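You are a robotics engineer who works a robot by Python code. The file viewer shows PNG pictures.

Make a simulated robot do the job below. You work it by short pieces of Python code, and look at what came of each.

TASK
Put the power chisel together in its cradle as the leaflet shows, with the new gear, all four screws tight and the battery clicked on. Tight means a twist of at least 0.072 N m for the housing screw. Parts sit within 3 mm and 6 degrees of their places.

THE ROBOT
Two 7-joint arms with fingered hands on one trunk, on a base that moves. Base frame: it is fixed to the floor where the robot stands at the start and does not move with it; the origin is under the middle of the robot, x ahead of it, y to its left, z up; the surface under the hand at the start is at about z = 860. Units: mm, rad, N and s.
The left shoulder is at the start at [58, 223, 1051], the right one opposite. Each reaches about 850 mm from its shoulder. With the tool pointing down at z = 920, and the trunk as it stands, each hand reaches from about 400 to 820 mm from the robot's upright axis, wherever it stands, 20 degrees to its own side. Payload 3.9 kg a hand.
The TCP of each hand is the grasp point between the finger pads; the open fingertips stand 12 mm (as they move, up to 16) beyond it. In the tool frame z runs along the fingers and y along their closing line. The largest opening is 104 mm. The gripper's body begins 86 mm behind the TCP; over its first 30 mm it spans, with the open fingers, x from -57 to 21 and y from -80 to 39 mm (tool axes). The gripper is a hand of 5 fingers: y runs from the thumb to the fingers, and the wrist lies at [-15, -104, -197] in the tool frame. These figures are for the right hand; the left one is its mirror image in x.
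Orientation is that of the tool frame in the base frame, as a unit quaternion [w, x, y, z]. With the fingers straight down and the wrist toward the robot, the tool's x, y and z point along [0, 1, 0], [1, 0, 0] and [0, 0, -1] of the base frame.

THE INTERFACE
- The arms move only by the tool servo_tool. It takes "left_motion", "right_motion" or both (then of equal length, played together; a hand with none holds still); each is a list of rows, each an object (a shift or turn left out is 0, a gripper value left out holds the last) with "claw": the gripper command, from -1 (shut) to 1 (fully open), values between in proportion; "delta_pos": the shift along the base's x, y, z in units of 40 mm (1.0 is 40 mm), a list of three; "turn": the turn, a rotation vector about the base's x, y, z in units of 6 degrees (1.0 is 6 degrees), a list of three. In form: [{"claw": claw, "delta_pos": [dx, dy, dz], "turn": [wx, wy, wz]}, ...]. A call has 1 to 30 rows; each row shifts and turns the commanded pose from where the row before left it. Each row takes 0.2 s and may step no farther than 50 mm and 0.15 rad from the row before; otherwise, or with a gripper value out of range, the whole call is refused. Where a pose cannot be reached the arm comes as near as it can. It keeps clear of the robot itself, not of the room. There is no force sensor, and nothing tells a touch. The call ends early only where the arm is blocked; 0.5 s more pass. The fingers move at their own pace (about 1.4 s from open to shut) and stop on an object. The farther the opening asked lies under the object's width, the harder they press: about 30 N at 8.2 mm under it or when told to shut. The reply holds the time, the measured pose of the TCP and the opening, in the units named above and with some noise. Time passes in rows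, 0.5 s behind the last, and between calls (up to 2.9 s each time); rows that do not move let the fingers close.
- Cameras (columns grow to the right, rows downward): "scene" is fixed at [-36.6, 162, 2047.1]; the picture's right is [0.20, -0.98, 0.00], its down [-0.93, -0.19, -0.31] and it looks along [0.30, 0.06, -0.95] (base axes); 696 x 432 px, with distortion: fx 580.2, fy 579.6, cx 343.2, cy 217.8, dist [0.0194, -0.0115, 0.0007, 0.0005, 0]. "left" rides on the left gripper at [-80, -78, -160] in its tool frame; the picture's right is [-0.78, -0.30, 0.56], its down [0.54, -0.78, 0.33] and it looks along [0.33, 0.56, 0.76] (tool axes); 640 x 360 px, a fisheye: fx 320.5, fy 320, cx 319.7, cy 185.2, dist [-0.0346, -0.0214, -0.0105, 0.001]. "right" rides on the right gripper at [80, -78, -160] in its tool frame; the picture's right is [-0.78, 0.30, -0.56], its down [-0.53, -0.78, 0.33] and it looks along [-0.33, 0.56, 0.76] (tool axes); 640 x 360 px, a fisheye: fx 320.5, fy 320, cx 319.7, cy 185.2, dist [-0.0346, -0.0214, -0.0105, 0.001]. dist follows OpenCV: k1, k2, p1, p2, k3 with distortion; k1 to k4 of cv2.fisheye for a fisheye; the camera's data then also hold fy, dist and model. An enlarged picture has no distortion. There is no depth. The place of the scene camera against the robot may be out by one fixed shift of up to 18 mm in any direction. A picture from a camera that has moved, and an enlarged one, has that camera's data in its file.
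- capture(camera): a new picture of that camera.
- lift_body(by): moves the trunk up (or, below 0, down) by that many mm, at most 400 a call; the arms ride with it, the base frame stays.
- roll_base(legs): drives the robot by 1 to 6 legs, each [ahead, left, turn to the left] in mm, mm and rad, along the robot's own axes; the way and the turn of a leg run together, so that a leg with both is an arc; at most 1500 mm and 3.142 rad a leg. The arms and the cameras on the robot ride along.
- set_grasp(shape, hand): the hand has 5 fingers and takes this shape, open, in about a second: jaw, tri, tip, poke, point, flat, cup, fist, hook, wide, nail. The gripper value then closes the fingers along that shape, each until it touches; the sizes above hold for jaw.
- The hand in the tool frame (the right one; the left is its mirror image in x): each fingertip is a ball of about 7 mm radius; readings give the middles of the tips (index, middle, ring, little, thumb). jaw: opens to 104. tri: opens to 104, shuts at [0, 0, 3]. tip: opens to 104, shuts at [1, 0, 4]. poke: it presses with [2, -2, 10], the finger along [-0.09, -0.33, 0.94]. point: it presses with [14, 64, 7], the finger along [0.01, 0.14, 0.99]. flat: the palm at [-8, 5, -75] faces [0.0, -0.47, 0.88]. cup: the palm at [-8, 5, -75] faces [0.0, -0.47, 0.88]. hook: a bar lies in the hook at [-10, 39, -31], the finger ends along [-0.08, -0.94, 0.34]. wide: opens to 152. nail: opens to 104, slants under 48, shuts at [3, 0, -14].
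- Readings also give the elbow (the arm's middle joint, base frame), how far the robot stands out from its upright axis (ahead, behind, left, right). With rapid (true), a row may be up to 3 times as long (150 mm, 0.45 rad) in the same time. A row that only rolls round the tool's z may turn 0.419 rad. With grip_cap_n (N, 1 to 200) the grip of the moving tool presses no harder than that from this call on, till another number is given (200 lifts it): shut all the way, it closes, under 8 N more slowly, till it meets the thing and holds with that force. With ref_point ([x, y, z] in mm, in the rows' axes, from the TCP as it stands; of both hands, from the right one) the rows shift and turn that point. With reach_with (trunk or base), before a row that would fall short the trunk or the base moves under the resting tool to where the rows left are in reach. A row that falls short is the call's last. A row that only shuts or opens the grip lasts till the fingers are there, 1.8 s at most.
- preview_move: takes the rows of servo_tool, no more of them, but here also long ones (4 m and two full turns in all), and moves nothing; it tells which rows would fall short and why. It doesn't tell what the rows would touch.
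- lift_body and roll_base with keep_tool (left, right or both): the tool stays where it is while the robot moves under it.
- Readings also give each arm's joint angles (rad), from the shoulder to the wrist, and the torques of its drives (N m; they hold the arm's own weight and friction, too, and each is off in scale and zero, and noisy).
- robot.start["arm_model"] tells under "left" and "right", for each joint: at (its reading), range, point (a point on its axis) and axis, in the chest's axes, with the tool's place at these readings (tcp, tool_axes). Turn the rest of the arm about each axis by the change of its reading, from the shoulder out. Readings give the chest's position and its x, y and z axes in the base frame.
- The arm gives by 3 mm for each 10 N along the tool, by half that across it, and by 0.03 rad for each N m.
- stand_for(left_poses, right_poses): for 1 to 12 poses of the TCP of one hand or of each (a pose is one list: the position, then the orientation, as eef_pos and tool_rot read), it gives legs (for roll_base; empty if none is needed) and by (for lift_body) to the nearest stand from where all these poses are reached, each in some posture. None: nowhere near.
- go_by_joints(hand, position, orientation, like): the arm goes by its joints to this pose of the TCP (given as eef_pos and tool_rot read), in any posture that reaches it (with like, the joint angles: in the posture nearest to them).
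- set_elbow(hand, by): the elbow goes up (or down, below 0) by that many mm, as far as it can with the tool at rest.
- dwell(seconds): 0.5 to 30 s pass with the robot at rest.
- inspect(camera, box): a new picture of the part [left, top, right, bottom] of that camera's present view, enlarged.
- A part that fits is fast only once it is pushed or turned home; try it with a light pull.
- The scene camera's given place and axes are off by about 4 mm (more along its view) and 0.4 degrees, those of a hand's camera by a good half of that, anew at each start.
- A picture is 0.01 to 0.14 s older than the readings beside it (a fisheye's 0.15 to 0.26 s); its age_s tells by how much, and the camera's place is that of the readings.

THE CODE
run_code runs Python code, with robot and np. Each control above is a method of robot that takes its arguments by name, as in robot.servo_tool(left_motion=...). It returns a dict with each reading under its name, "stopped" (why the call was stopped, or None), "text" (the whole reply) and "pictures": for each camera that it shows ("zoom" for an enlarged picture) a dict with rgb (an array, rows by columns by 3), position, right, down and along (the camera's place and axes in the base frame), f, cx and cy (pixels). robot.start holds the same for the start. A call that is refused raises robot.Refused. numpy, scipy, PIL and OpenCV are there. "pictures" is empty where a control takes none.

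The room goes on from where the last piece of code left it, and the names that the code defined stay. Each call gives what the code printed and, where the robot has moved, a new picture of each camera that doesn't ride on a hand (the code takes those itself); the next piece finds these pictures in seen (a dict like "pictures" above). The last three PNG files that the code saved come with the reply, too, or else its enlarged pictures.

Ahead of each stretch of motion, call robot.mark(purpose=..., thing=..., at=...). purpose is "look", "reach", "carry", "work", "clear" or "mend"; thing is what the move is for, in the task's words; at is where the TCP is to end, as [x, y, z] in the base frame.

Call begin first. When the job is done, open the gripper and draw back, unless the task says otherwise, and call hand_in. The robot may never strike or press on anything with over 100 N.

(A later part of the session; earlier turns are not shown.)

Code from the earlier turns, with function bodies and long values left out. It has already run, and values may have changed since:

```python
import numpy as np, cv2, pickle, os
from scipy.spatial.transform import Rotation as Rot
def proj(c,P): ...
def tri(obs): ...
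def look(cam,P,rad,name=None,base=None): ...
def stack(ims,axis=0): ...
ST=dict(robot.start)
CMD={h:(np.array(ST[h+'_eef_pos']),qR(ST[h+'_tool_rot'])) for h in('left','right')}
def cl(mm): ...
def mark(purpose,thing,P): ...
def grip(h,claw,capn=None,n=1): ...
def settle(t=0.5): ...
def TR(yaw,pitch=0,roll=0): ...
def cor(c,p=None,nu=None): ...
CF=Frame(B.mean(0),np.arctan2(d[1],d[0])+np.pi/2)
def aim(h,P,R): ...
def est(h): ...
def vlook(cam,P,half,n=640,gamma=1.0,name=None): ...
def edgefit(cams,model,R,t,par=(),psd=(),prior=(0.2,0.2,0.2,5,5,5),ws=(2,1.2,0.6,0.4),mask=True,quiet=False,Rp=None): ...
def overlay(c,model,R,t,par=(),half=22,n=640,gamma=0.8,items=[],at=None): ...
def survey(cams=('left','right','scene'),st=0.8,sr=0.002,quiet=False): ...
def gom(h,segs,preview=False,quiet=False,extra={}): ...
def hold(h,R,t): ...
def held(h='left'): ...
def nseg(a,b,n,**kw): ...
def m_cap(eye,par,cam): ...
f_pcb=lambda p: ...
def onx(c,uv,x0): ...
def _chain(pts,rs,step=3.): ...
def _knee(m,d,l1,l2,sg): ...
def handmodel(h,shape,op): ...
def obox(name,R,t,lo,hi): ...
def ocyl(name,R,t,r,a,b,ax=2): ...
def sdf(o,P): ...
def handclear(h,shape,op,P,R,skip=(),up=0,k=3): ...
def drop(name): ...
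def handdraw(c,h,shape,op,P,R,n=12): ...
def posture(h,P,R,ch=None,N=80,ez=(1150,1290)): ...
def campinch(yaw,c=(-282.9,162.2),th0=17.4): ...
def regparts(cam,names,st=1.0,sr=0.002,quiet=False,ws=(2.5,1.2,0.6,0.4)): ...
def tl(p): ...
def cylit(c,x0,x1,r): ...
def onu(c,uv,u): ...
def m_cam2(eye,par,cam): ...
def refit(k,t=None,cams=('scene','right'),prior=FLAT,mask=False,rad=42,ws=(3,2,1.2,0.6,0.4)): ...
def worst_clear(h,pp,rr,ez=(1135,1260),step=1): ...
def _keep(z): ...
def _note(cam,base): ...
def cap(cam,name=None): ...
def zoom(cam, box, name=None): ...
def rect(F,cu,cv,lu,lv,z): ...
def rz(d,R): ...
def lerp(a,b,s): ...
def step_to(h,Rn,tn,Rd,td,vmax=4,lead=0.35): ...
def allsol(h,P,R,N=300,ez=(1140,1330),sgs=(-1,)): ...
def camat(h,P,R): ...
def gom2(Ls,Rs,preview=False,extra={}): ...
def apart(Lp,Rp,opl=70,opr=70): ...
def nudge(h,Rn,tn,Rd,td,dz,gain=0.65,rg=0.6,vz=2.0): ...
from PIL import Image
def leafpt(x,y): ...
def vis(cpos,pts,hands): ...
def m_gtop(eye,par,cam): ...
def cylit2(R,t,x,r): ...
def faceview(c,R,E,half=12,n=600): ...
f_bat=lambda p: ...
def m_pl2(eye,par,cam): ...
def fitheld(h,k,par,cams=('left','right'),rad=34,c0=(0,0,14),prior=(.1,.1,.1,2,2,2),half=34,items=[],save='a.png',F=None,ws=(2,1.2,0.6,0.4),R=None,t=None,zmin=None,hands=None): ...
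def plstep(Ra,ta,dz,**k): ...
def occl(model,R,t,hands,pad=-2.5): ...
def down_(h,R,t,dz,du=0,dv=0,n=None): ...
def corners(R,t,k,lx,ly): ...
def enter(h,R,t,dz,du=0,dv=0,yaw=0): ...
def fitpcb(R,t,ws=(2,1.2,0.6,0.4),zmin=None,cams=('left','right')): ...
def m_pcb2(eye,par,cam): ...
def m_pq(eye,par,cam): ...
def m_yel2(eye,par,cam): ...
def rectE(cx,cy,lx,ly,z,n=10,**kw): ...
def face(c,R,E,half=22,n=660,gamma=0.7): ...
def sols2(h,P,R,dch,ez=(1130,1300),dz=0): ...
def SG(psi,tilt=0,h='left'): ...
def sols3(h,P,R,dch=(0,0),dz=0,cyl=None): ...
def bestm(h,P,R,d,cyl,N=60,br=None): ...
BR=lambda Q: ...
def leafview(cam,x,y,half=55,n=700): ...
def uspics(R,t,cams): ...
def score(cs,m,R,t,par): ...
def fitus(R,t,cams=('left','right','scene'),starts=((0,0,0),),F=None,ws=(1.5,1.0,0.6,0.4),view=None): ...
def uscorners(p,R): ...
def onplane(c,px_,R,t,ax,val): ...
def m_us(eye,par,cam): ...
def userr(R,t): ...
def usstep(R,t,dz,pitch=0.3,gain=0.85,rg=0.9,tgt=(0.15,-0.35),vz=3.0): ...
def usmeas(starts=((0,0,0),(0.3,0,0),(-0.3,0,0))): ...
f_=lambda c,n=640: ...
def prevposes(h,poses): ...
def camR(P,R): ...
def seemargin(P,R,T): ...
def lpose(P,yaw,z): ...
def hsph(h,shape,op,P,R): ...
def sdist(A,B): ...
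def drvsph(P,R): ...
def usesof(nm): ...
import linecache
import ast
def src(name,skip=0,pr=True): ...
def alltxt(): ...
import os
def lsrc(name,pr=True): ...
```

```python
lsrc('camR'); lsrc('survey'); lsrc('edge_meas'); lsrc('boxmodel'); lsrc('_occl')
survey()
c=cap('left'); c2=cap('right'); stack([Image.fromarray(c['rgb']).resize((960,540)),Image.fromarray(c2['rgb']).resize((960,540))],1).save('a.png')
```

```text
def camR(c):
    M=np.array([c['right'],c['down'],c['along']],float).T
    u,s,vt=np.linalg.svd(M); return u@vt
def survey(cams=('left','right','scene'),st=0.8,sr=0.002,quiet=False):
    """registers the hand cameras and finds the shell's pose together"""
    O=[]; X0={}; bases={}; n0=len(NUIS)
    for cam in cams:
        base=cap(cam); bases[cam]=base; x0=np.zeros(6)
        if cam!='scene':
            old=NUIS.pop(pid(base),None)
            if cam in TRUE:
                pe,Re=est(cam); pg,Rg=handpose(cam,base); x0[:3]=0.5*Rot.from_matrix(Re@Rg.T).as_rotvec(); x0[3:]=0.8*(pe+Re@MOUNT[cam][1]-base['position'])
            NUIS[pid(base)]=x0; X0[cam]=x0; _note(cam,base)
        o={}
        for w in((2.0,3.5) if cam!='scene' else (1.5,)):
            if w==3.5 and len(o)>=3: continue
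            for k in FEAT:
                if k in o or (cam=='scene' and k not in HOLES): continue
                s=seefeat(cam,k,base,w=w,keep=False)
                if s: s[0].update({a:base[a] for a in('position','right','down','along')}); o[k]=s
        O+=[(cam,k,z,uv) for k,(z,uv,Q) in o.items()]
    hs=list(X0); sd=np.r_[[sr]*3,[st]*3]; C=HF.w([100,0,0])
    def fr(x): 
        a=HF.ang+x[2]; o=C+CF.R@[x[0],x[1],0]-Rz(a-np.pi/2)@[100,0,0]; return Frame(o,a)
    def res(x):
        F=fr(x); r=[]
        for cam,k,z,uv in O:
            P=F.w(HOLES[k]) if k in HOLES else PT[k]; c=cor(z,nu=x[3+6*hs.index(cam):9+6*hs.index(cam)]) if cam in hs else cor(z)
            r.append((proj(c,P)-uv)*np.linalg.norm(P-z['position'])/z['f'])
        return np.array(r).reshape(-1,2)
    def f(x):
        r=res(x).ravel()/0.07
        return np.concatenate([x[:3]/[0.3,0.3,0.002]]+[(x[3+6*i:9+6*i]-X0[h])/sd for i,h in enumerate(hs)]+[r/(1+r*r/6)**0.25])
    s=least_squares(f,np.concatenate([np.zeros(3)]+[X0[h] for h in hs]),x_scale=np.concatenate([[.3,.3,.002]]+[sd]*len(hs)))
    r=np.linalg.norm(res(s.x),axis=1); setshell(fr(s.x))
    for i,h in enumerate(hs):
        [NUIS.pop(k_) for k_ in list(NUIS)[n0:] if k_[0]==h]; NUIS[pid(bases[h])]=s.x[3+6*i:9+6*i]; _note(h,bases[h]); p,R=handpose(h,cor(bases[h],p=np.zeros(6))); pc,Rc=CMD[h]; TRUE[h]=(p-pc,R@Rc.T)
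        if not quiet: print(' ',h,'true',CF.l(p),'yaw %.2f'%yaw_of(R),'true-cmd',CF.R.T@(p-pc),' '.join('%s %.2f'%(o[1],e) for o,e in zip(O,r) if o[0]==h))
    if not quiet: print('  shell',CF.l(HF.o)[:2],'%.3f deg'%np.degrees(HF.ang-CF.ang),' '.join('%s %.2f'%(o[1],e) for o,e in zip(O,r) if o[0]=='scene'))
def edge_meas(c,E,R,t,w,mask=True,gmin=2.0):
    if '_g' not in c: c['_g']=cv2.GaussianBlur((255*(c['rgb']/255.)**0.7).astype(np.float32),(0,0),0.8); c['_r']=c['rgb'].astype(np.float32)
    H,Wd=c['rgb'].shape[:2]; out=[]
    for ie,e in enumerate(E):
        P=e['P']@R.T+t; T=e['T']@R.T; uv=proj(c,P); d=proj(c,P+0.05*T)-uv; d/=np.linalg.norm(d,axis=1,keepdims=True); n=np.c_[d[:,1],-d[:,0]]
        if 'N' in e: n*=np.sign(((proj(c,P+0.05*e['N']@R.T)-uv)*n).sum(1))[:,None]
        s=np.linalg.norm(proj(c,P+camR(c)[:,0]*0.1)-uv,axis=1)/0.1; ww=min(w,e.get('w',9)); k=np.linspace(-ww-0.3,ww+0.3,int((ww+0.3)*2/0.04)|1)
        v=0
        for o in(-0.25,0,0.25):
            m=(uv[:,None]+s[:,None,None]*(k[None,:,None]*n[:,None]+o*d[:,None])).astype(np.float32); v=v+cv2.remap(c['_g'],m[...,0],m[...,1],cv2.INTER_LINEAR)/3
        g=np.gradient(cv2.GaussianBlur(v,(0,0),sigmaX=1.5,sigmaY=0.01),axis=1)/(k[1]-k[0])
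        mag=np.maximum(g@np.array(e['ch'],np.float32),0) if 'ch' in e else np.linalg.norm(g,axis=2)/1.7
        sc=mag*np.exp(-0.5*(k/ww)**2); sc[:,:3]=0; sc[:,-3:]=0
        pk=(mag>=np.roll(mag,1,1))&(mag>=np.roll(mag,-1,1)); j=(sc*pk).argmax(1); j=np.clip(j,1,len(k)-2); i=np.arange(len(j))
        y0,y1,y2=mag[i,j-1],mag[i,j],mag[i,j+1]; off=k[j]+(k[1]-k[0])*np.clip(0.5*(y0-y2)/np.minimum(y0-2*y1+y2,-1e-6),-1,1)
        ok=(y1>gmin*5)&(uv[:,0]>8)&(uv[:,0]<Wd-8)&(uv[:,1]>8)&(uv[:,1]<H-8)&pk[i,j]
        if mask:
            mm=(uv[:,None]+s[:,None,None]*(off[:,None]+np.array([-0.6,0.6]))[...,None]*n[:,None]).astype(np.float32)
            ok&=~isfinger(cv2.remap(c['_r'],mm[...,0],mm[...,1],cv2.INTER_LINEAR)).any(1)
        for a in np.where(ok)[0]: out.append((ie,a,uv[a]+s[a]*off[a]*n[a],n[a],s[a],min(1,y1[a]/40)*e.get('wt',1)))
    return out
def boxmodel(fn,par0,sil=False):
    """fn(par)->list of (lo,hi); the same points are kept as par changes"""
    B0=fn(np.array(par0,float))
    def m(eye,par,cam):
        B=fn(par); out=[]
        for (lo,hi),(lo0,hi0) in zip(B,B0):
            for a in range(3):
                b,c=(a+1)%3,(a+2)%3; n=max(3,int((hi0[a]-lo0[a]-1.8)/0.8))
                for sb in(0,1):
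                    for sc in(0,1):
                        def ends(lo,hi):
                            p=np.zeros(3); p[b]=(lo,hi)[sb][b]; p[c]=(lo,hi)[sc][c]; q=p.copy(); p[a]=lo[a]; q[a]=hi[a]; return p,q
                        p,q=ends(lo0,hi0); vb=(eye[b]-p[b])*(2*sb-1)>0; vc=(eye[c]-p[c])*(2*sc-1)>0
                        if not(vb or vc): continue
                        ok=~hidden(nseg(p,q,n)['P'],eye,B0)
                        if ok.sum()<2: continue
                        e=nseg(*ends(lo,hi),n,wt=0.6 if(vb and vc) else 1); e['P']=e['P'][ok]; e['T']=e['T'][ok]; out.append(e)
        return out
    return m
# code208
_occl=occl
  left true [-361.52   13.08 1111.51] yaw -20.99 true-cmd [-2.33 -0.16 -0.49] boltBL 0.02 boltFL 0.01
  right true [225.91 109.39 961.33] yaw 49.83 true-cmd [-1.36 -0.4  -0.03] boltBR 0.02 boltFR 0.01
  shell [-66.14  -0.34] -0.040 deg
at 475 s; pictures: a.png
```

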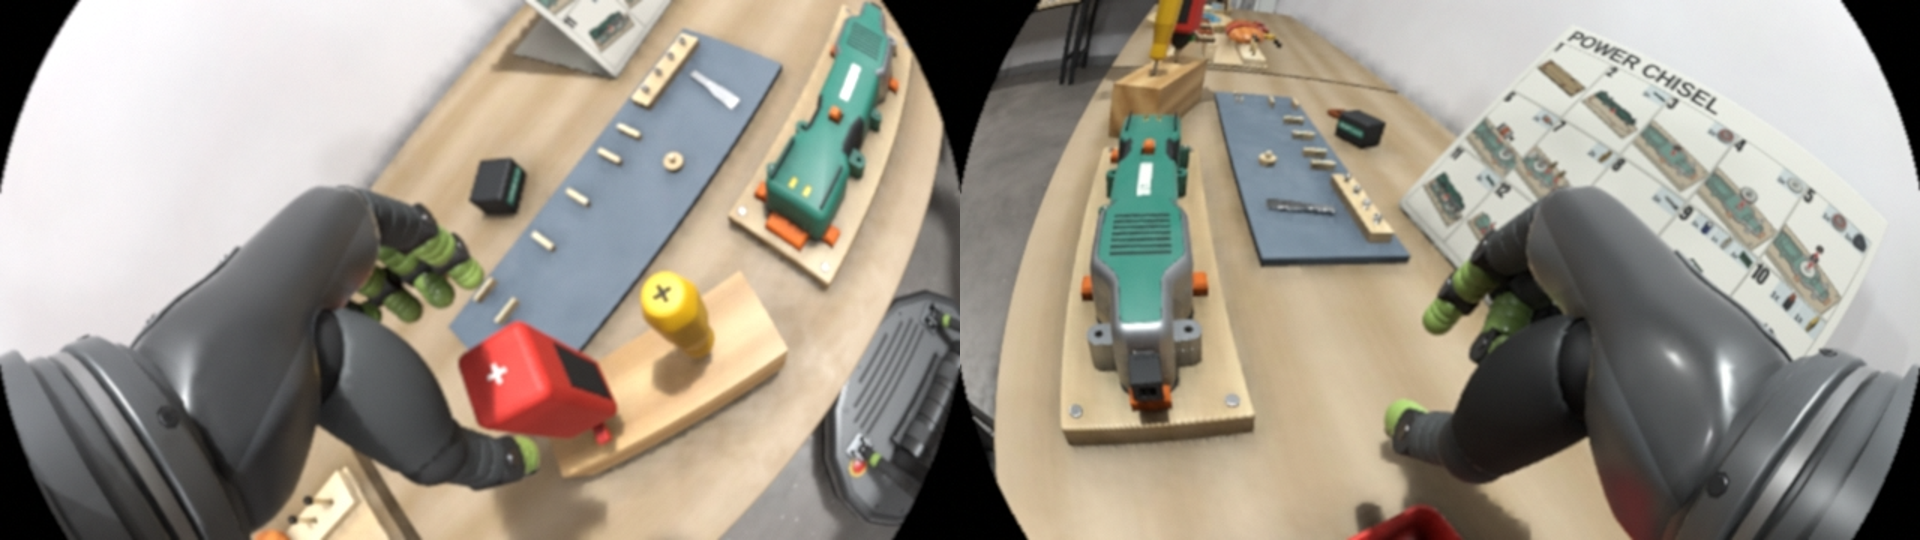

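```python
cL=cor(look('left',CF.w([-366,15,1030]),55,'L70drv')); cS=cor(look('scene',CF.w([-366,15,1020]),70,'S70drv')); cRr=cor(look('right',CF.w([-369,17,960]),60,'R70drv'))
stack([f_(cL,560),f_(cS,560),f_(cRr,560)],1).save('a.png'); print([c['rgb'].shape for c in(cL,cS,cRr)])
src('occl',1); lsrc('occl'); lsrc('score')
```

```text
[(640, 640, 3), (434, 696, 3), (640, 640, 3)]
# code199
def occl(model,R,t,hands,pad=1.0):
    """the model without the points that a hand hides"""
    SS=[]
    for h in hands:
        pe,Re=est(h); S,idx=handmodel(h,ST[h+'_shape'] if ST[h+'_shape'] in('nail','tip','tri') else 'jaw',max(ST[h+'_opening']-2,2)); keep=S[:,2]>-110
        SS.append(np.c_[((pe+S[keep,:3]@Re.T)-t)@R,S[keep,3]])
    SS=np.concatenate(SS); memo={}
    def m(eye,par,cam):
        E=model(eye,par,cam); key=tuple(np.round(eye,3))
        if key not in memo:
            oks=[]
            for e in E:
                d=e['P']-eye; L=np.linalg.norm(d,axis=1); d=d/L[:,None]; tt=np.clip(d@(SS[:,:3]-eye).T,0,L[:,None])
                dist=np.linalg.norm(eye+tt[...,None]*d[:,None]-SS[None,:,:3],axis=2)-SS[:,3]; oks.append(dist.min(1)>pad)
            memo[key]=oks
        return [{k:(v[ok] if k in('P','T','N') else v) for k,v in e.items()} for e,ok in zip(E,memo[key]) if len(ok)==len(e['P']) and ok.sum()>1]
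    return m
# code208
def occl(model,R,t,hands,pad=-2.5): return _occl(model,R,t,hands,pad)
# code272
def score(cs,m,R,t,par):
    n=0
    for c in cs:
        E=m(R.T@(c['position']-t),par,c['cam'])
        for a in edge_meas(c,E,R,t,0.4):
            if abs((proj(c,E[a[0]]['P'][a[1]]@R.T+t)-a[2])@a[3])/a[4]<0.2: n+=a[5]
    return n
at 475 s; pictures: none, as the robot has not moved
```

```python
stack([f_(cL,530),f_(cS,530),f_(cRr,530)],1).save('a.png')
```

```text
at 475 s; pictures: a.png
```

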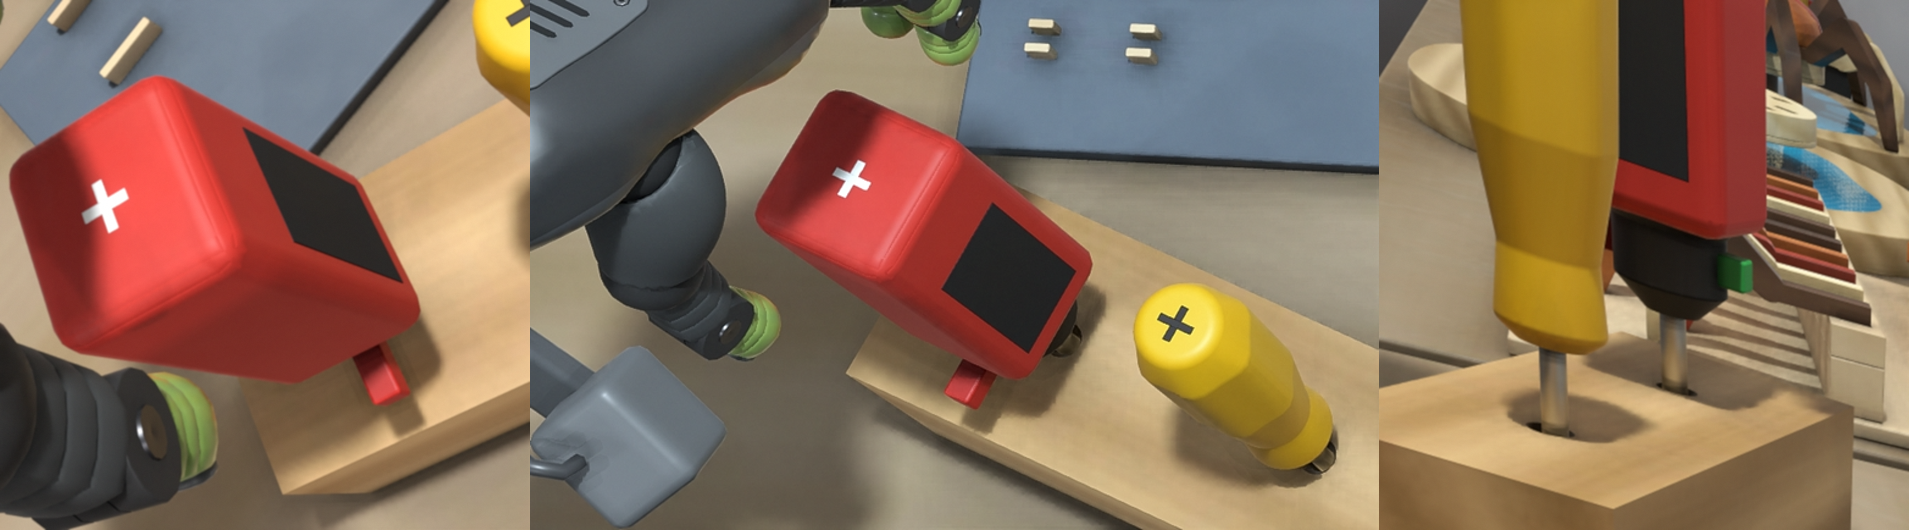

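```python
sL=640/530; sS=434/530; 
pts={'cross':((105,205),(851-530,179)),'pTf':((245,129),(992-530,203)),'pTn':((295,242),(943-530,290)),'pBn':((403,283),(1029-530,353)),'pBf':((358,184),(1075-530,272))}
TP3={}
for k,(a_,b_) in pts.items():
    P,e=tri([(cL,np.array(a_)*sL),(cS,np.array(b_)*sS)]); TP3[k]=P; print(k,CF.l(P),e)
def m_drv(eye,par,cam):
    ha,hb,r,H,pw,z1,z2,cl_,cw=par[:9]; E=[]
    if eye[2]>0:
        for s in(-1,1):
            for t_ in(-1,1):
                E+=[nseg([s*cw,t_*(cw),0],[s*cw,t_*cl_,0],4),nseg([t_*cw,s*cw,0],[t_*cl_,s*cw,0],4)]
    for s in(-1,1):
        if s*eye[0]>ha+3:
            x=s*ha; E+=[nseg([x,y,-z1],[x,y,-z2],40) for y in(-pw,pw)]+[nseg([x,-pw,-z],[x,pw,-z],20) for z in(z1,z2)]
    # outlines of the rounded upright edges
    best=[]
    for sx in(-1,1):
        for sy in(-1,1):
            c0=np.array([sx*(ha-r),sy*(hb-r)]); ey=eye[:2]-c0; th=np.arctan2(ey[1],ey[0]); al=np.arccos(r/np.linalg.norm(ey))
            for s in(-1,1):
                n=np.array([np.cos(th+s*al),np.sin(th+s*al)])
                if n[0]*sx>0 and n[1]*sy>0: q=c0+r*n; E.append(nseg([q[0],q[1],-r-2],[q[0],q[1],-H+r+2],50))
    # outlines of the rounded top and bottom edges
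    for ax,h1,h2 in((0,ha,hb),(1,hb,ha)):
        for sx in(-1,1):
            for sz,zc in((1,-r),(-1,-H+r)):
                c0=np.array([sx*(h1-r),zc]); ey=np.array([eye[ax],eye[2]])-c0; th=np.arctan2(ey[1],ey[0]); al=np.arccos(r/np.linalg.norm(ey))
                for s in(-1,1):
                    n=np.array([np.cos(th+s*al),np.sin(th+s*al)])
                    if n[0]*sx>0 and n[1]*sz>0:
                        q=c0+r*n; A_=np.zeros(3); A_[ax]=q[0]; A_[2]=q[1]; B_=A_.copy(); A_[1-ax]=-(h2-r-1); B_[1-ax]=h2-r-1; E.append(nseg(A_,B_,20))
    return E
t_=TP3['cross']; Rd_=CF.R@Rot.from_euler('z',-21,degrees=True).as_matrix()
for k in TP3: print(k,Rd_.T@(TP3[k]-t_))
```

```text
cross [-367.53   16.82 1088.39] [0.23 0.23]
pTf [-343.67   21.7  1057.  ] [0.33 0.33]
pTn [-352.84   -2.12 1056.43] [0.01 0.01]
pBn [-353.21   -1.31  992.12] [0.13 0.13]
pBf [-342.68   21.21  996.14] [0.33 0.33]
cross [0. 0. 0.]
pTf [ 20.53  13.1  -31.4 ]
pTn [ 20.51 -12.42 -31.96]
pBn [ 19.87 -11.79 -96.27]
pBf [ 21.62  13.   -92.26]
at 475 s; pictures: none, as the robot has not moved
```

```python
pd0=[20.5,20,5,120,12.7,32,94,5.5,1.1]
cRr2=cor(look('right',CF.w([-369,17,1000]),75))
Rd_,td_,pdv=edgefit([cL,cS,cRr],m_drv,Rd_,t_,pd0,psd=[1,1,1.5,4,1,3,4,1,.5],prior=(.03,.03,.1,2,2,3),ws=(2.5,1.5,1.0,0.6,0.4))
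stack([overlay(c,m_drv,Rd_,td_,pdv,half=h_,n=640,at=td_+Rd_@[0,0,z_]) for c,h_,z_ in((cL,52,-50),(cS,52,-50),(cRr,52,-125))],1).save('a.png')
```

```text
fit [-367.88   17.33 1087.41] ypr [-21.12   0.34   0.41] par [ 21.23  20.89   6.54 115.29  12.98  29.63  94.06   5.5    1.18] sd [0.04 0.07 0.07] [0.06 0.06 0.14 0.06 0.04 0.17 0.22 0.03 0.19 0.15 1.   0.05] inliers ['248/297', '278/323', '48/76']
at 475 s; pictures: a.png
```

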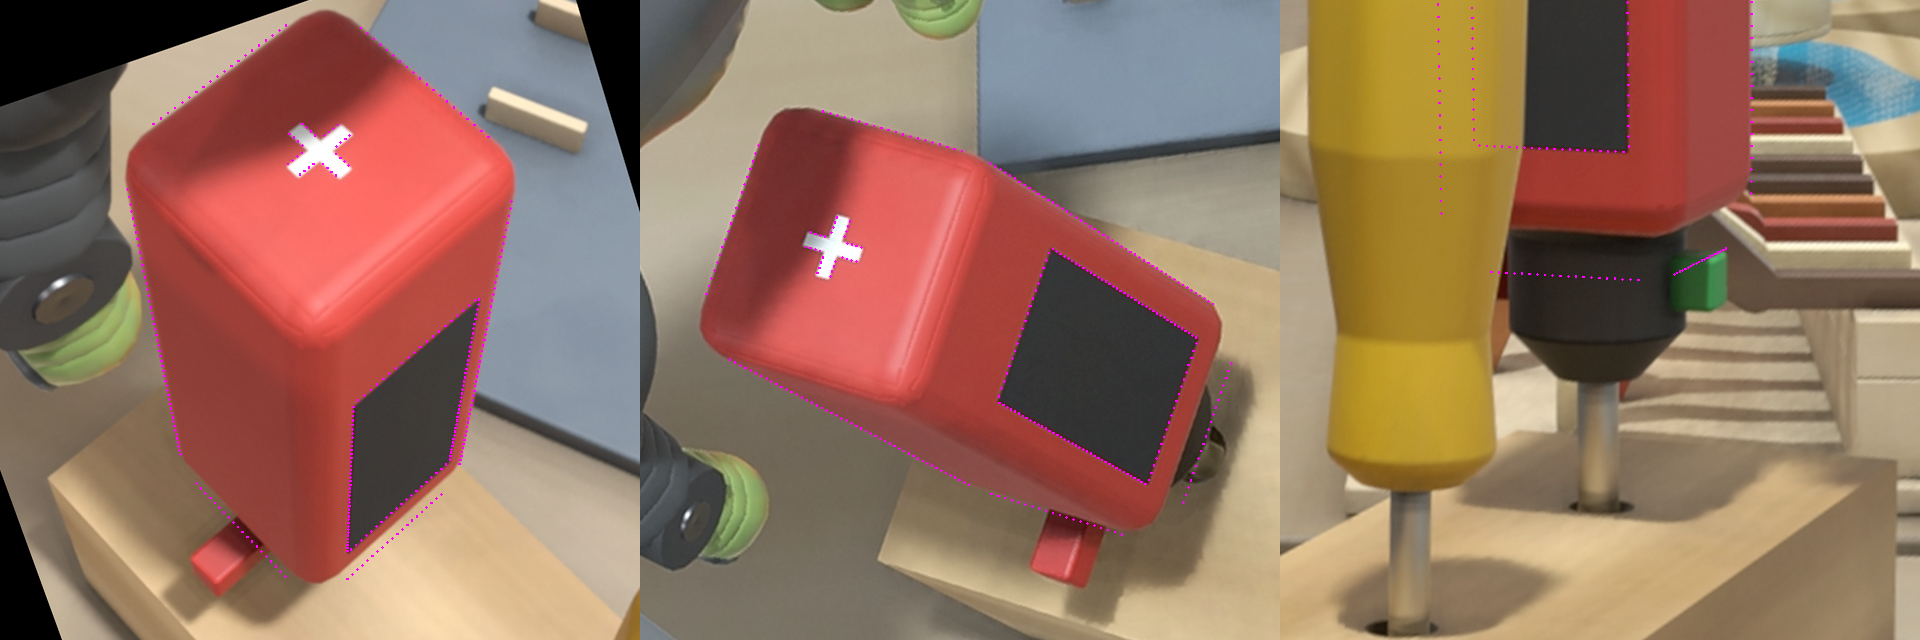

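```python
_s=src('m_drv',pr=False).replace('x=s*ha;','x=s*(ha+par[9]);').replace('    return E','''    if cam=='right':
        E+=cylx(-H-16,-H-2,par[10],eye,ax=2,ends=(),n=12)+cylx(-ZS[0],-H-25,par[11],eye,ax=2,ends=(),n=int(ZS[0]-H-25))
    return E''')
exec(_s); ZS=[151.]
pd0=[20.5,20.5,6,108,13,29.6,94,5.5,1.18,0.5,14,3.2]
Rd_,td_,pdv=edgefit([cL,cS,cRr],m_drv,Rd_,td_,pd0,psd=[1,1,1.5,3,1,3,4,.01,.5,.5,1,.3],prior=(.03,.03,.1,2,2,3),ws=(2.0,1.5,1.0,0.6,0.4))
stack([overlay(c,m_drv,Rd_,td_,pdv,half=h_,n=640,at=td_+Rd_@[0,0,z_]) for c,h_,z_ in((cL,52,-50),(cS,52,-50),(cRr,42,-125))],1).save('a.png')
print(CF.l(td_+Rd_@[0,0,-153]))
```

```text
fit [-367.85   17.38 1087.11] ypr [-21.07   0.27   0.32] par [ 20.71  20.79   5.51 107.69  12.99  29.4   93.75   5.5    1.2    0.44  14.75   3.51] sd [0.04 0.05 0.07] [0.06 0.06 0.15 0.1  0.05 0.25 0.17 0.03 0.19 0.15 0.01 0.04 0.09 0.1  0.09] inliers ['313/332', '283/332', '104/147']
[-368.22   18.43  934.11]
at 475 s; pictures: a.png
```

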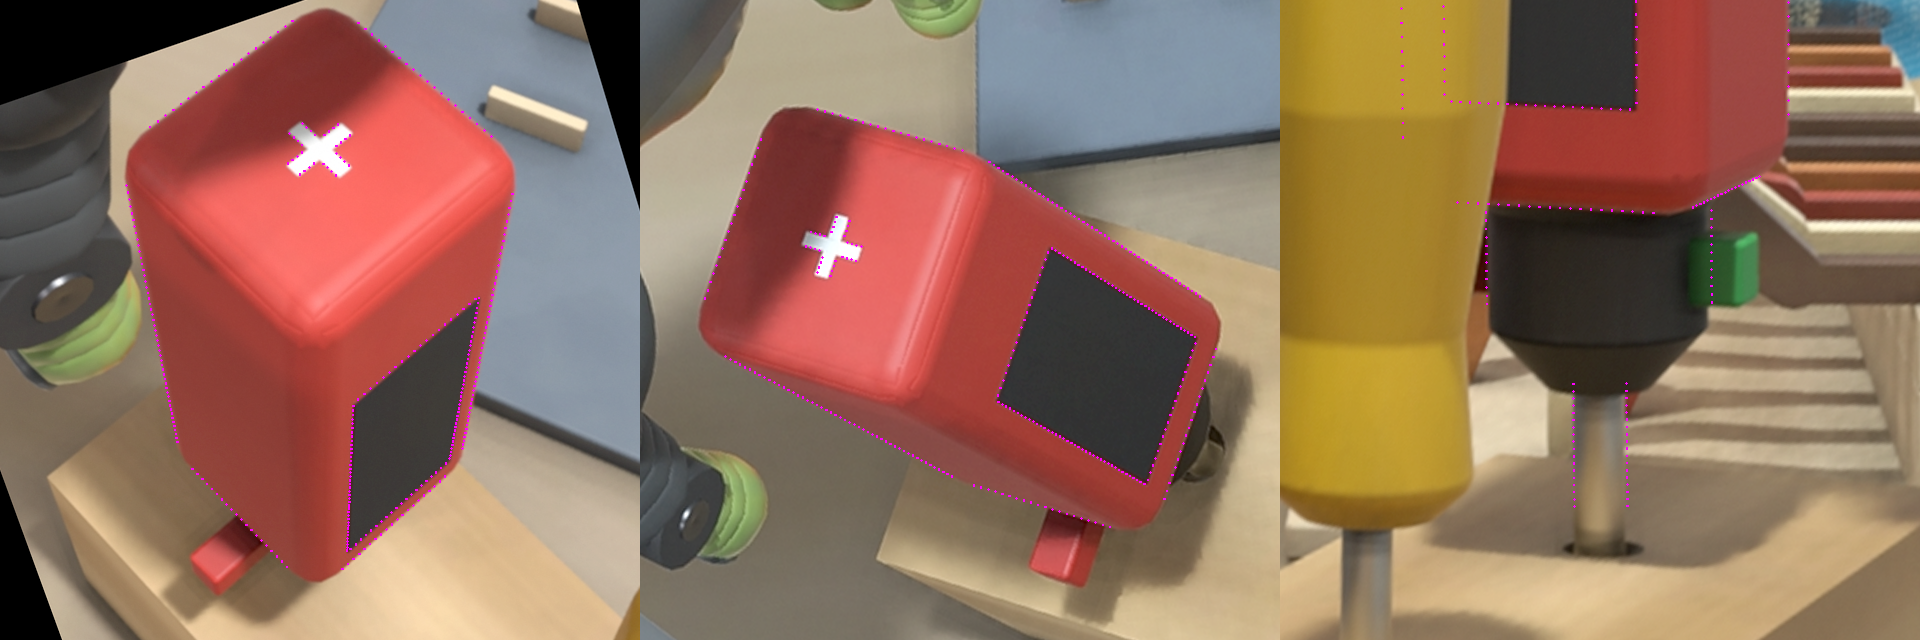

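```python
DRVST=(Rd_.copy(),td_.copy())
def boxd(S,lo,hi,r=0): 
    d=np.maximum(np.maximum(np.array(lo)+r-S[:,:3],S[:,:3]-(np.array(hi)-r)),0); return np.linalg.norm(d,axis=1)-r-S[:,3]
for op in (41,72):
    S,idx=handmodel('left','jaw',op)
    for top in (-42,-48,-54,-60):
        d=boxd(S,[10.5-20.7,-20.7,top],[10.5+20.7,20.7,top+108],5.5); m=S[:,2]<-22; j=np.argmin(np.where(m,d,99)); print(op,top,'%.1f'%d[j],S[j].round(0))
lsrc('handmodel')
```

```text
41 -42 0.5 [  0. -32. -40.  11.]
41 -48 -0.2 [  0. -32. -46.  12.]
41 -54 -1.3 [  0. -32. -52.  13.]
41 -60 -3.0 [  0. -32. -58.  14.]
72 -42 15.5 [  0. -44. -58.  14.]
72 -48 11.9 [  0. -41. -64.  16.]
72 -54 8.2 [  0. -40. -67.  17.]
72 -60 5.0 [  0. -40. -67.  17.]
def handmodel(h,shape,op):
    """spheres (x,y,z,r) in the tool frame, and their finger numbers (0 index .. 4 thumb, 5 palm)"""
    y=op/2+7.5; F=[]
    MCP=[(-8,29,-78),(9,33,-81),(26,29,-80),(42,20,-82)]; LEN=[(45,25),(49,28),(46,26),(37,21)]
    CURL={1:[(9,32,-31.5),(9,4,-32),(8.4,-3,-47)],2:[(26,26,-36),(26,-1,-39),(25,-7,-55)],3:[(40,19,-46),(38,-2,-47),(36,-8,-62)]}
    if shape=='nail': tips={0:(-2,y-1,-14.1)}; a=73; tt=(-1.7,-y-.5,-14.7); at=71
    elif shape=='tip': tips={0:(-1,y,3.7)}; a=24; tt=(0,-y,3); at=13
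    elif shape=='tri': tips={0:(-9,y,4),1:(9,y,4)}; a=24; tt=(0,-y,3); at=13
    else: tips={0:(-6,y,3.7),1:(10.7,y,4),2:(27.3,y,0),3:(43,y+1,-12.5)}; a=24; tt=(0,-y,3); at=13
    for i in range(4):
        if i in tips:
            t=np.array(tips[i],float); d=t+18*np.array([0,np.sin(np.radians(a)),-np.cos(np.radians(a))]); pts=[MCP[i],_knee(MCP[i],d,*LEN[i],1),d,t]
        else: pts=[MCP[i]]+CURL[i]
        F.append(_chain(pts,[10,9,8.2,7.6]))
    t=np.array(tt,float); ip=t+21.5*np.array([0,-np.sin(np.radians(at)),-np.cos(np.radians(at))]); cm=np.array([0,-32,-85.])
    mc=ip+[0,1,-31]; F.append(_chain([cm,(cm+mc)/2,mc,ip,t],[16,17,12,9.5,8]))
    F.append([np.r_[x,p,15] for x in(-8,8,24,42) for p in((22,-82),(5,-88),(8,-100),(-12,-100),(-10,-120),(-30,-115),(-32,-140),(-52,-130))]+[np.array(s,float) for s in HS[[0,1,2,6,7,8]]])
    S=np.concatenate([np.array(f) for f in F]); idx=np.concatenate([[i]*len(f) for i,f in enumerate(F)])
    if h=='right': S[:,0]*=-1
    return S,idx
at 475 s; pictures: none, as the robot has not moved
```

```python
RD=TR(-21.1,0,0); Ax=td_+Rd_@[0,0,-47]
Pt=np.r_[Ax[:2],1043]-RD@np.array([10.5,-0.3,0]); Pc,Rc=aim('left',Pt,RD); print(CF.l(Pt),CF.l(Pc),CF.l(CMD['left'][0]))
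mark('reach','powered driver',Pt)
gom('left',[([(Pc+[0,0,50],Rc),(Pc,Rc)],dict(vmax=22,claw=cl(58)))],quiet=True)
settle(); survey()
cL=cor(look('left',Ax,60)); 
m=occl(m_drv,Rd_,td_,['left'],pad=1); Ra,ta,_=edgefit([cL],m,Rd_,td_,pdv,psd=[.005]*12,prior=(.01,.01,.02,2,2,2),ws=(2,1.2,0.6,0.4))
pe_,Re_=est('left'); print('axis in the tool frame',Re_.T@(ta+Ra@[0,0,-47]-pe_),ST['left_fingertips'])
stack([overlay(cL,m,Ra,ta,pdv,half=52,n=800,at=Ax),f_(cap('left'),540)],1).save('a.png')
```

```text
[-358.06   14.2  1043.  ] [-355.73   14.36 1043.49] [-359.2    13.24 1112.  ]
  left true [-358.17   13.71 1043.59] yaw -21.05 true-cmd [-2.44 -0.65  0.1 ] boltBL 0.02 boltFL 0.01
  right true [225.81 109.28 961.49] yaw 49.84 true-cmd [-1.46 -0.5   0.14] boltBR 0.01 boltFR 0.01
  shell [-66.14  -0.34] -0.040 deg 
fit [-368.12   17.51 1086.62] ypr [-21.09   0.39   0.51] par [ 20.71  20.79   5.51 107.69  12.99  29.4   93.75   5.5    1.2    0.44  14.75   3.51] sd [0.15 0.09 0.14] [0.13 0.47 0.5  0.   0.   0.   0.   0.   0.   0.   0.01 0.01 0.   0.01 0.01] inliers ['196/219']
axis in the tool frame [10.97  0.39  3.97] [[-6.0, 35.6, 3.5], [10.5, 36.2, 3.6], [26.7, 36.1, -0.1], [41.2, 34.7, -9.9], [0.3, -36.3, 2.8]]
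at 477 s; pictures: scene, a.png
```

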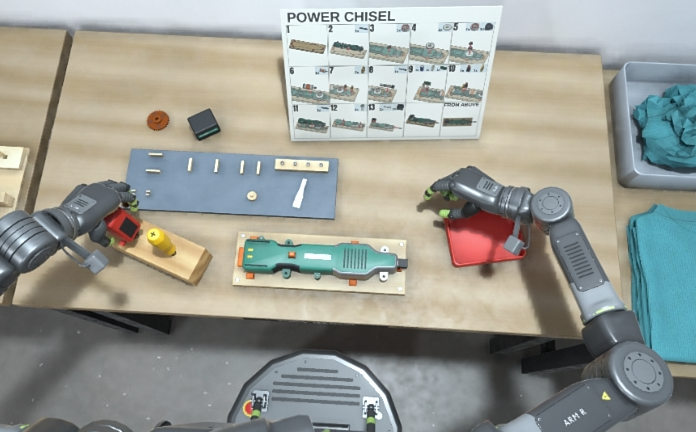

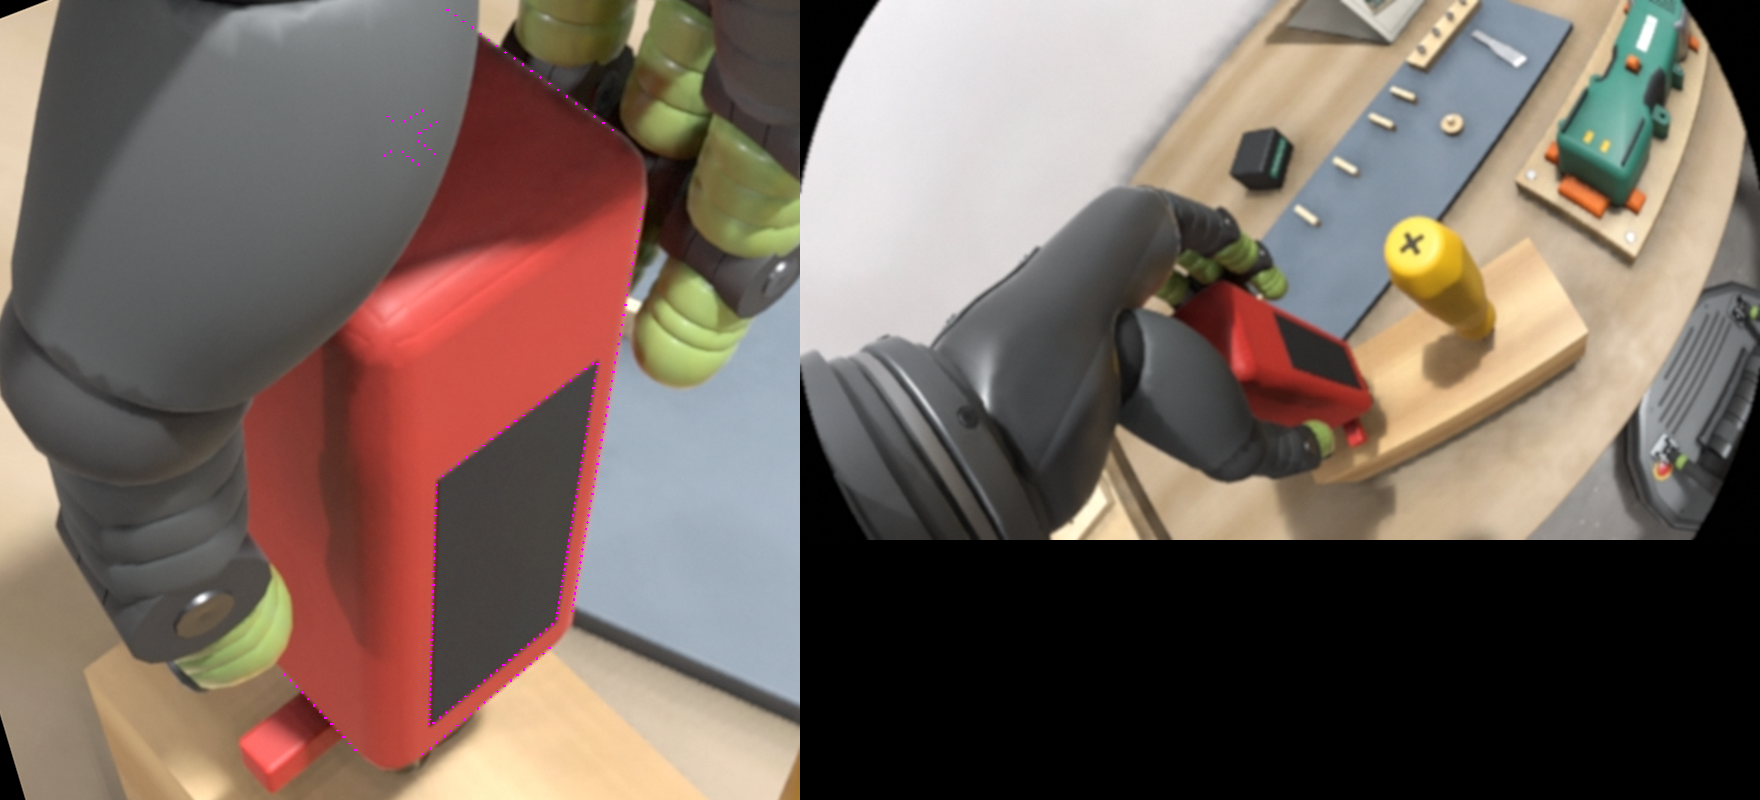

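```python
grip('left',cl(31),60)
settle(); survey()
def drvfit(R,t,cams=('left','right','scene'),prior=(.04,.04,.1,2,2,2),ws=(2,1.2,0.6,0.4),zs=151,pr=True):
    ZS[0]=zs; cs=[cor(look(c,t+R@[0,0,-70 if c!='right' else -125],62 if c!='right' else 50)) for c in cams]
    m=occl(m_drv,R,t,['left'],pad=3); Ra,ta,_=edgefit(cs,m,R,t,pdv,psd=[.005]*12,prior=prior,ws=ws)
    pe_,Re_=est('left'); print('   top in the tool frame',Re_.T@(ta-pe_),'axis',np.degrees(-Re_.T@Ra[:,2])[:2])
    stack([overlay(c,m,Ra,ta,pdv,half=50,n=640,at=ta+Ra@[0,0,-70 if c['cam']!='right' else -125]) for c in cs],1).save('a.png'); return Ra,ta
Ra,ta=drvfit(Rd_,td_)
```

```text
left t 478.6 uvz [-359.61   12.52 1044.2 ] yaw -21.05 err [-3.88 -1.84  0.71] [0.06 0.18 0.06] open 33.6 jaw stopped None
   q [ 1.94  1.51 -1.98  2.15  1.36 -0.9   0.34] tau [ 7.82 -3.96  5.92 -0.13 -0.11  0.66 -0.06] elbow [-570. -334. 1257.]
   tips [[-5.8, 26.1, 3.4], [11.1, 26.5, 3.6], [27.4, 25.3, -0.7], [43.4, 23.0, -12.4], [-0.8, -24.9, 2.7]]
  left true [-358.07   13.64 1043.79] yaw -21.00 true-cmd [-2.34 -0.72  0.3 ] boltBL 0.01 boltFL 0.01
  right true [225.75 109.27 961.53] yaw 49.84 true-cmd [-1.51 -0.52  0.18] boltBR 0.01 boltFR 0.00
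  shell [-66.14  -0.34] -0.040 deg 
fit [-368.14   16.18 1086.37] ypr [-18.93   0.33   0.85] par [ 20.71  20.79   5.51 107.7   12.99  29.4   93.75   5.5    1.2    0.44  14.75   3.5 ] sd [0.04 0.06 0.1 ] [0.07 0.08 0.05 0.   0.   0.   0.   0.   0.   0.   0.01 0.   0.   0.   0.  ] inliers ['107/207', '89/139', '159/181']
   top in the tool frame [ 10.36  -1.29 -42.57] axis [0.3  0.92]
at 479 s; pictures: scene, a.png
```

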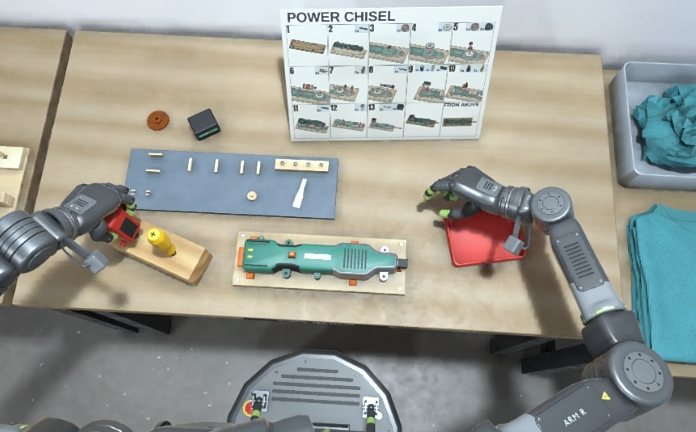

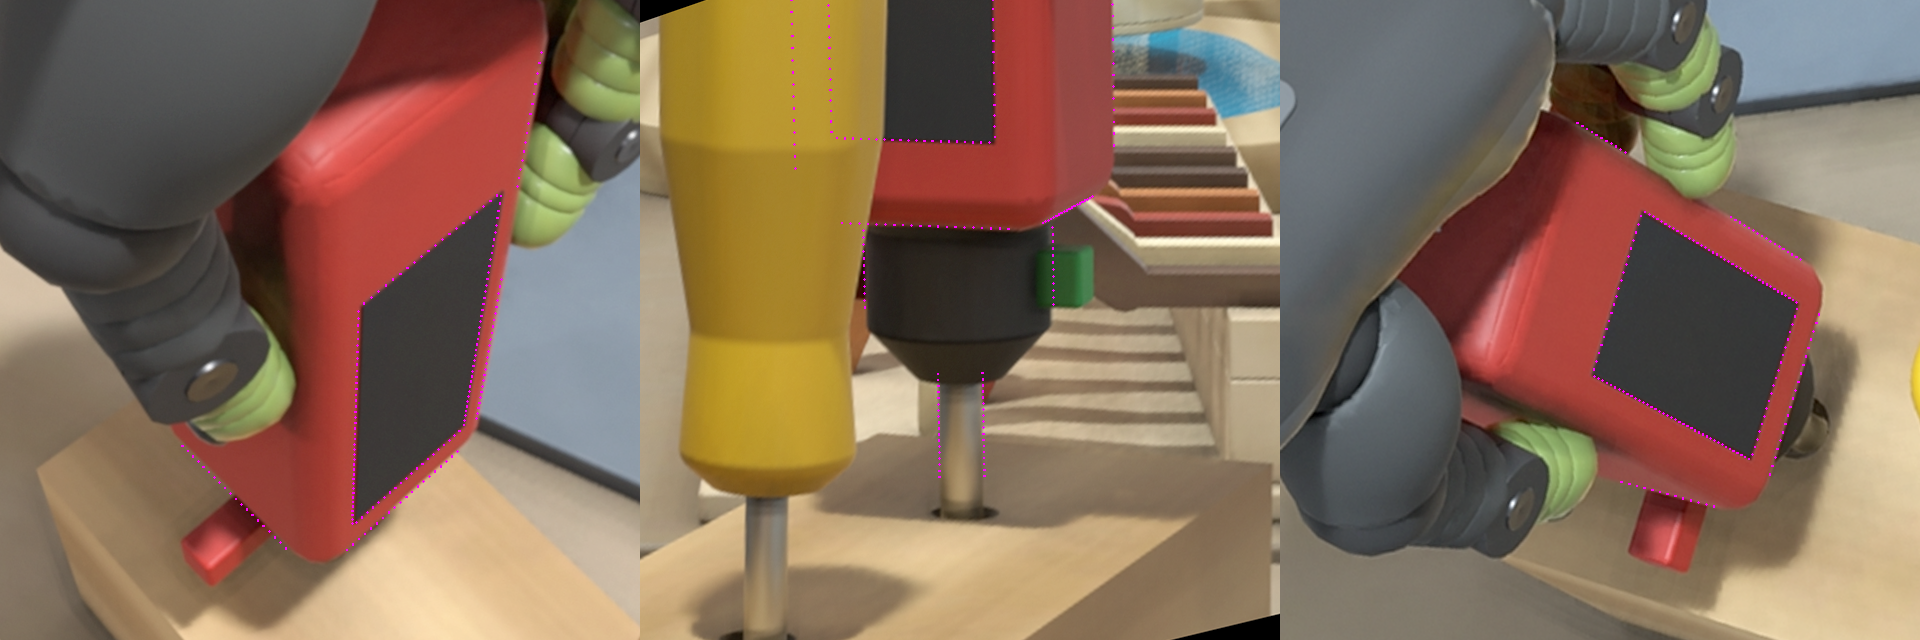

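```python
hold('left',Ra,ta); Pq,Rq=CMD['left']
mark('carry','powered driver',Pq+[0,0,80])
gom('left',[([(Pq+[0,0,30],Rq)],dict(vmax=10))],quiet=True); settle(); survey()
print(ST['left_fingertips'],ST['left_joint torques'])
Ra,ta=drvfit(*held('left'),cams=('left','scene'))
v=vlook('right',CF.w([-368,18,950]),40); Image.fromarray(v['rgb']).save('b.png')
```

```text
left true [-357.69   13.37 1073.12] yaw -21.02 true-cmd [-1.96 -0.99 -0.36] boltBL 0.01 boltFL 0.01
  right true [225.53 109.4  961.52] yaw 49.84 true-cmd [-1.74 -0.38  0.17] boltBR 0.01 boltFR 0.01
  shell [-66.14  -0.34] -0.040 deg 
[[-5.6, 25.0, 3.9], [11.3, 25.9, 5.0], [28.3, 24.6, 0.4], [43.4, 23.0, -12.4], [0.1, -26.4, 3.2]] [8.5, -4.48, 6.78, -0.44, -0.21, 0.96, 0.02]
fit [-368.21   14.61 1116.61] ypr [-20.37   0.62   1.33] par [ 20.71  20.79   5.51 107.69  12.99  29.4   93.75   5.5    1.2    0.44  14.75   3.51] sd [0.06 0.06 0.12] [0.07 0.11 0.14 0.   0.   0.   0.   0.   0.   0.   0.01 0.01 0.   0.01 0.01] inliers ['153/208', '128/182']
   top in the tool frame [ 10.31  -2.73 -43.47] axis [0.57 1.47]
at 481 s; pictures: scene, a.png, b.png
```

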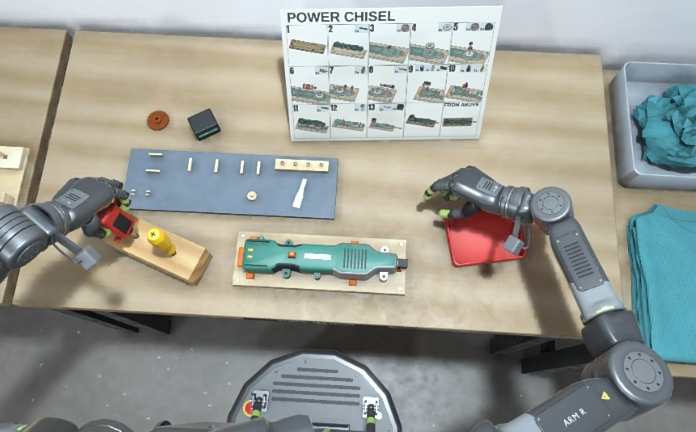

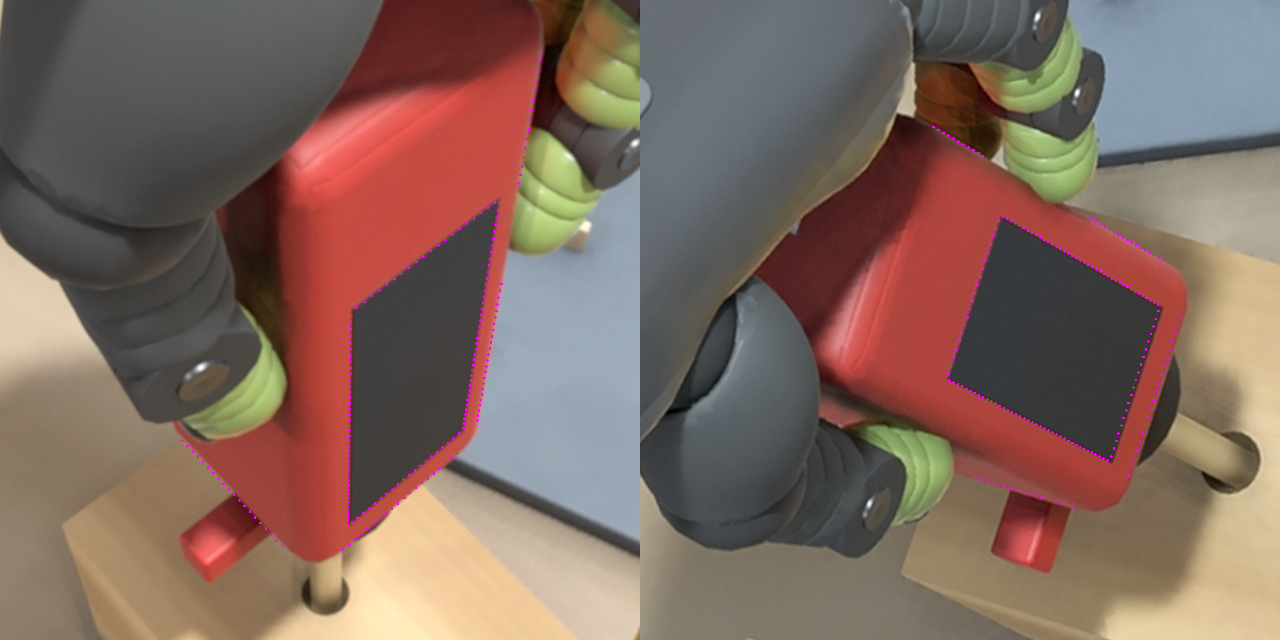

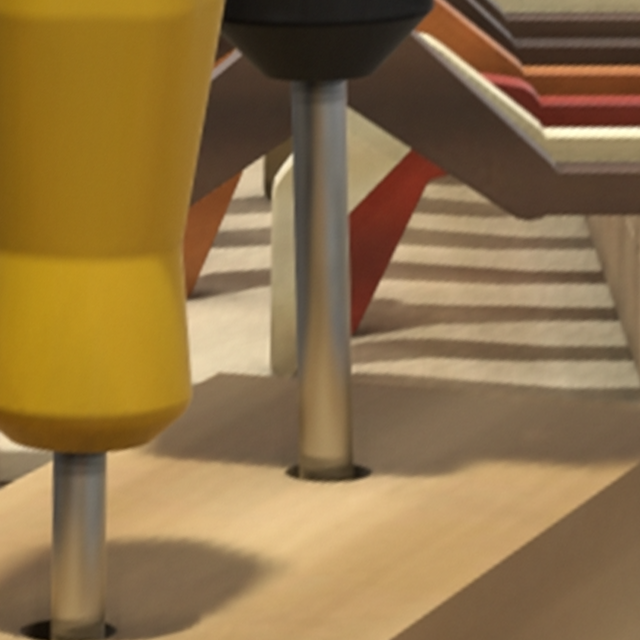

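```python
hold('left',Ra,ta); Pq,Rq=CMD['left']
gom('left',[([(Pq+[0,0,52],Rq)],dict(vmax=14))],quiet=True); settle(); survey()
print(ST['left_fingertips'],ST['left_joint torques'])
Ra,ta=drvfit(*held('left'),cams=('left','scene'))
Q=ta+Ra@[0,0,-205]
stack([Image.fromarray(vlook(c,Q,h_)['rgb']) for c,h_ in(('right',35),('left',22),('scene',35))],1).save('b.png')
```

```text
left true [-358.85   13.32 1125.04] yaw -21.04 true-cmd [-3.12 -1.04 -0.45] boltBL 0.01 boltFL 0.01
  right true [225.51 109.4  961.52] yaw 49.84 true-cmd [-1.76 -0.39  0.17] boltBR 0.01 boltFR 0.00
  shell [-66.14  -0.34] -0.040 deg 
[[-5.6, 25.0, 3.9], [11.3, 25.9, 5.0], [28.3, 24.6, 0.4], [43.4, 23.0, -12.4], [0.1, -26.4, 3.2]] [8.48, -4.67, 6.73, -1.04, -0.29, 0.96, -0.04]
fit [-370.14   14.34 1169.24] ypr [-19.75  -0.79   1.44] par [ 20.71  20.79   5.51 107.69  12.99  29.4   93.75   5.5    1.2    0.44  14.75   3.51] sd [0.06 0.06 0.11] [0.07 0.1  0.13 0.   0.   0.   0.   0.   0.   0.   0.01 0.01 0.   0.01 0.01] inliers ['162/199', '146/190']
   top in the tool frame [ 11.01  -3.22 -44.16] axis [-0.9   1.61]
at 483 s; pictures: scene, a.png, b.png
```

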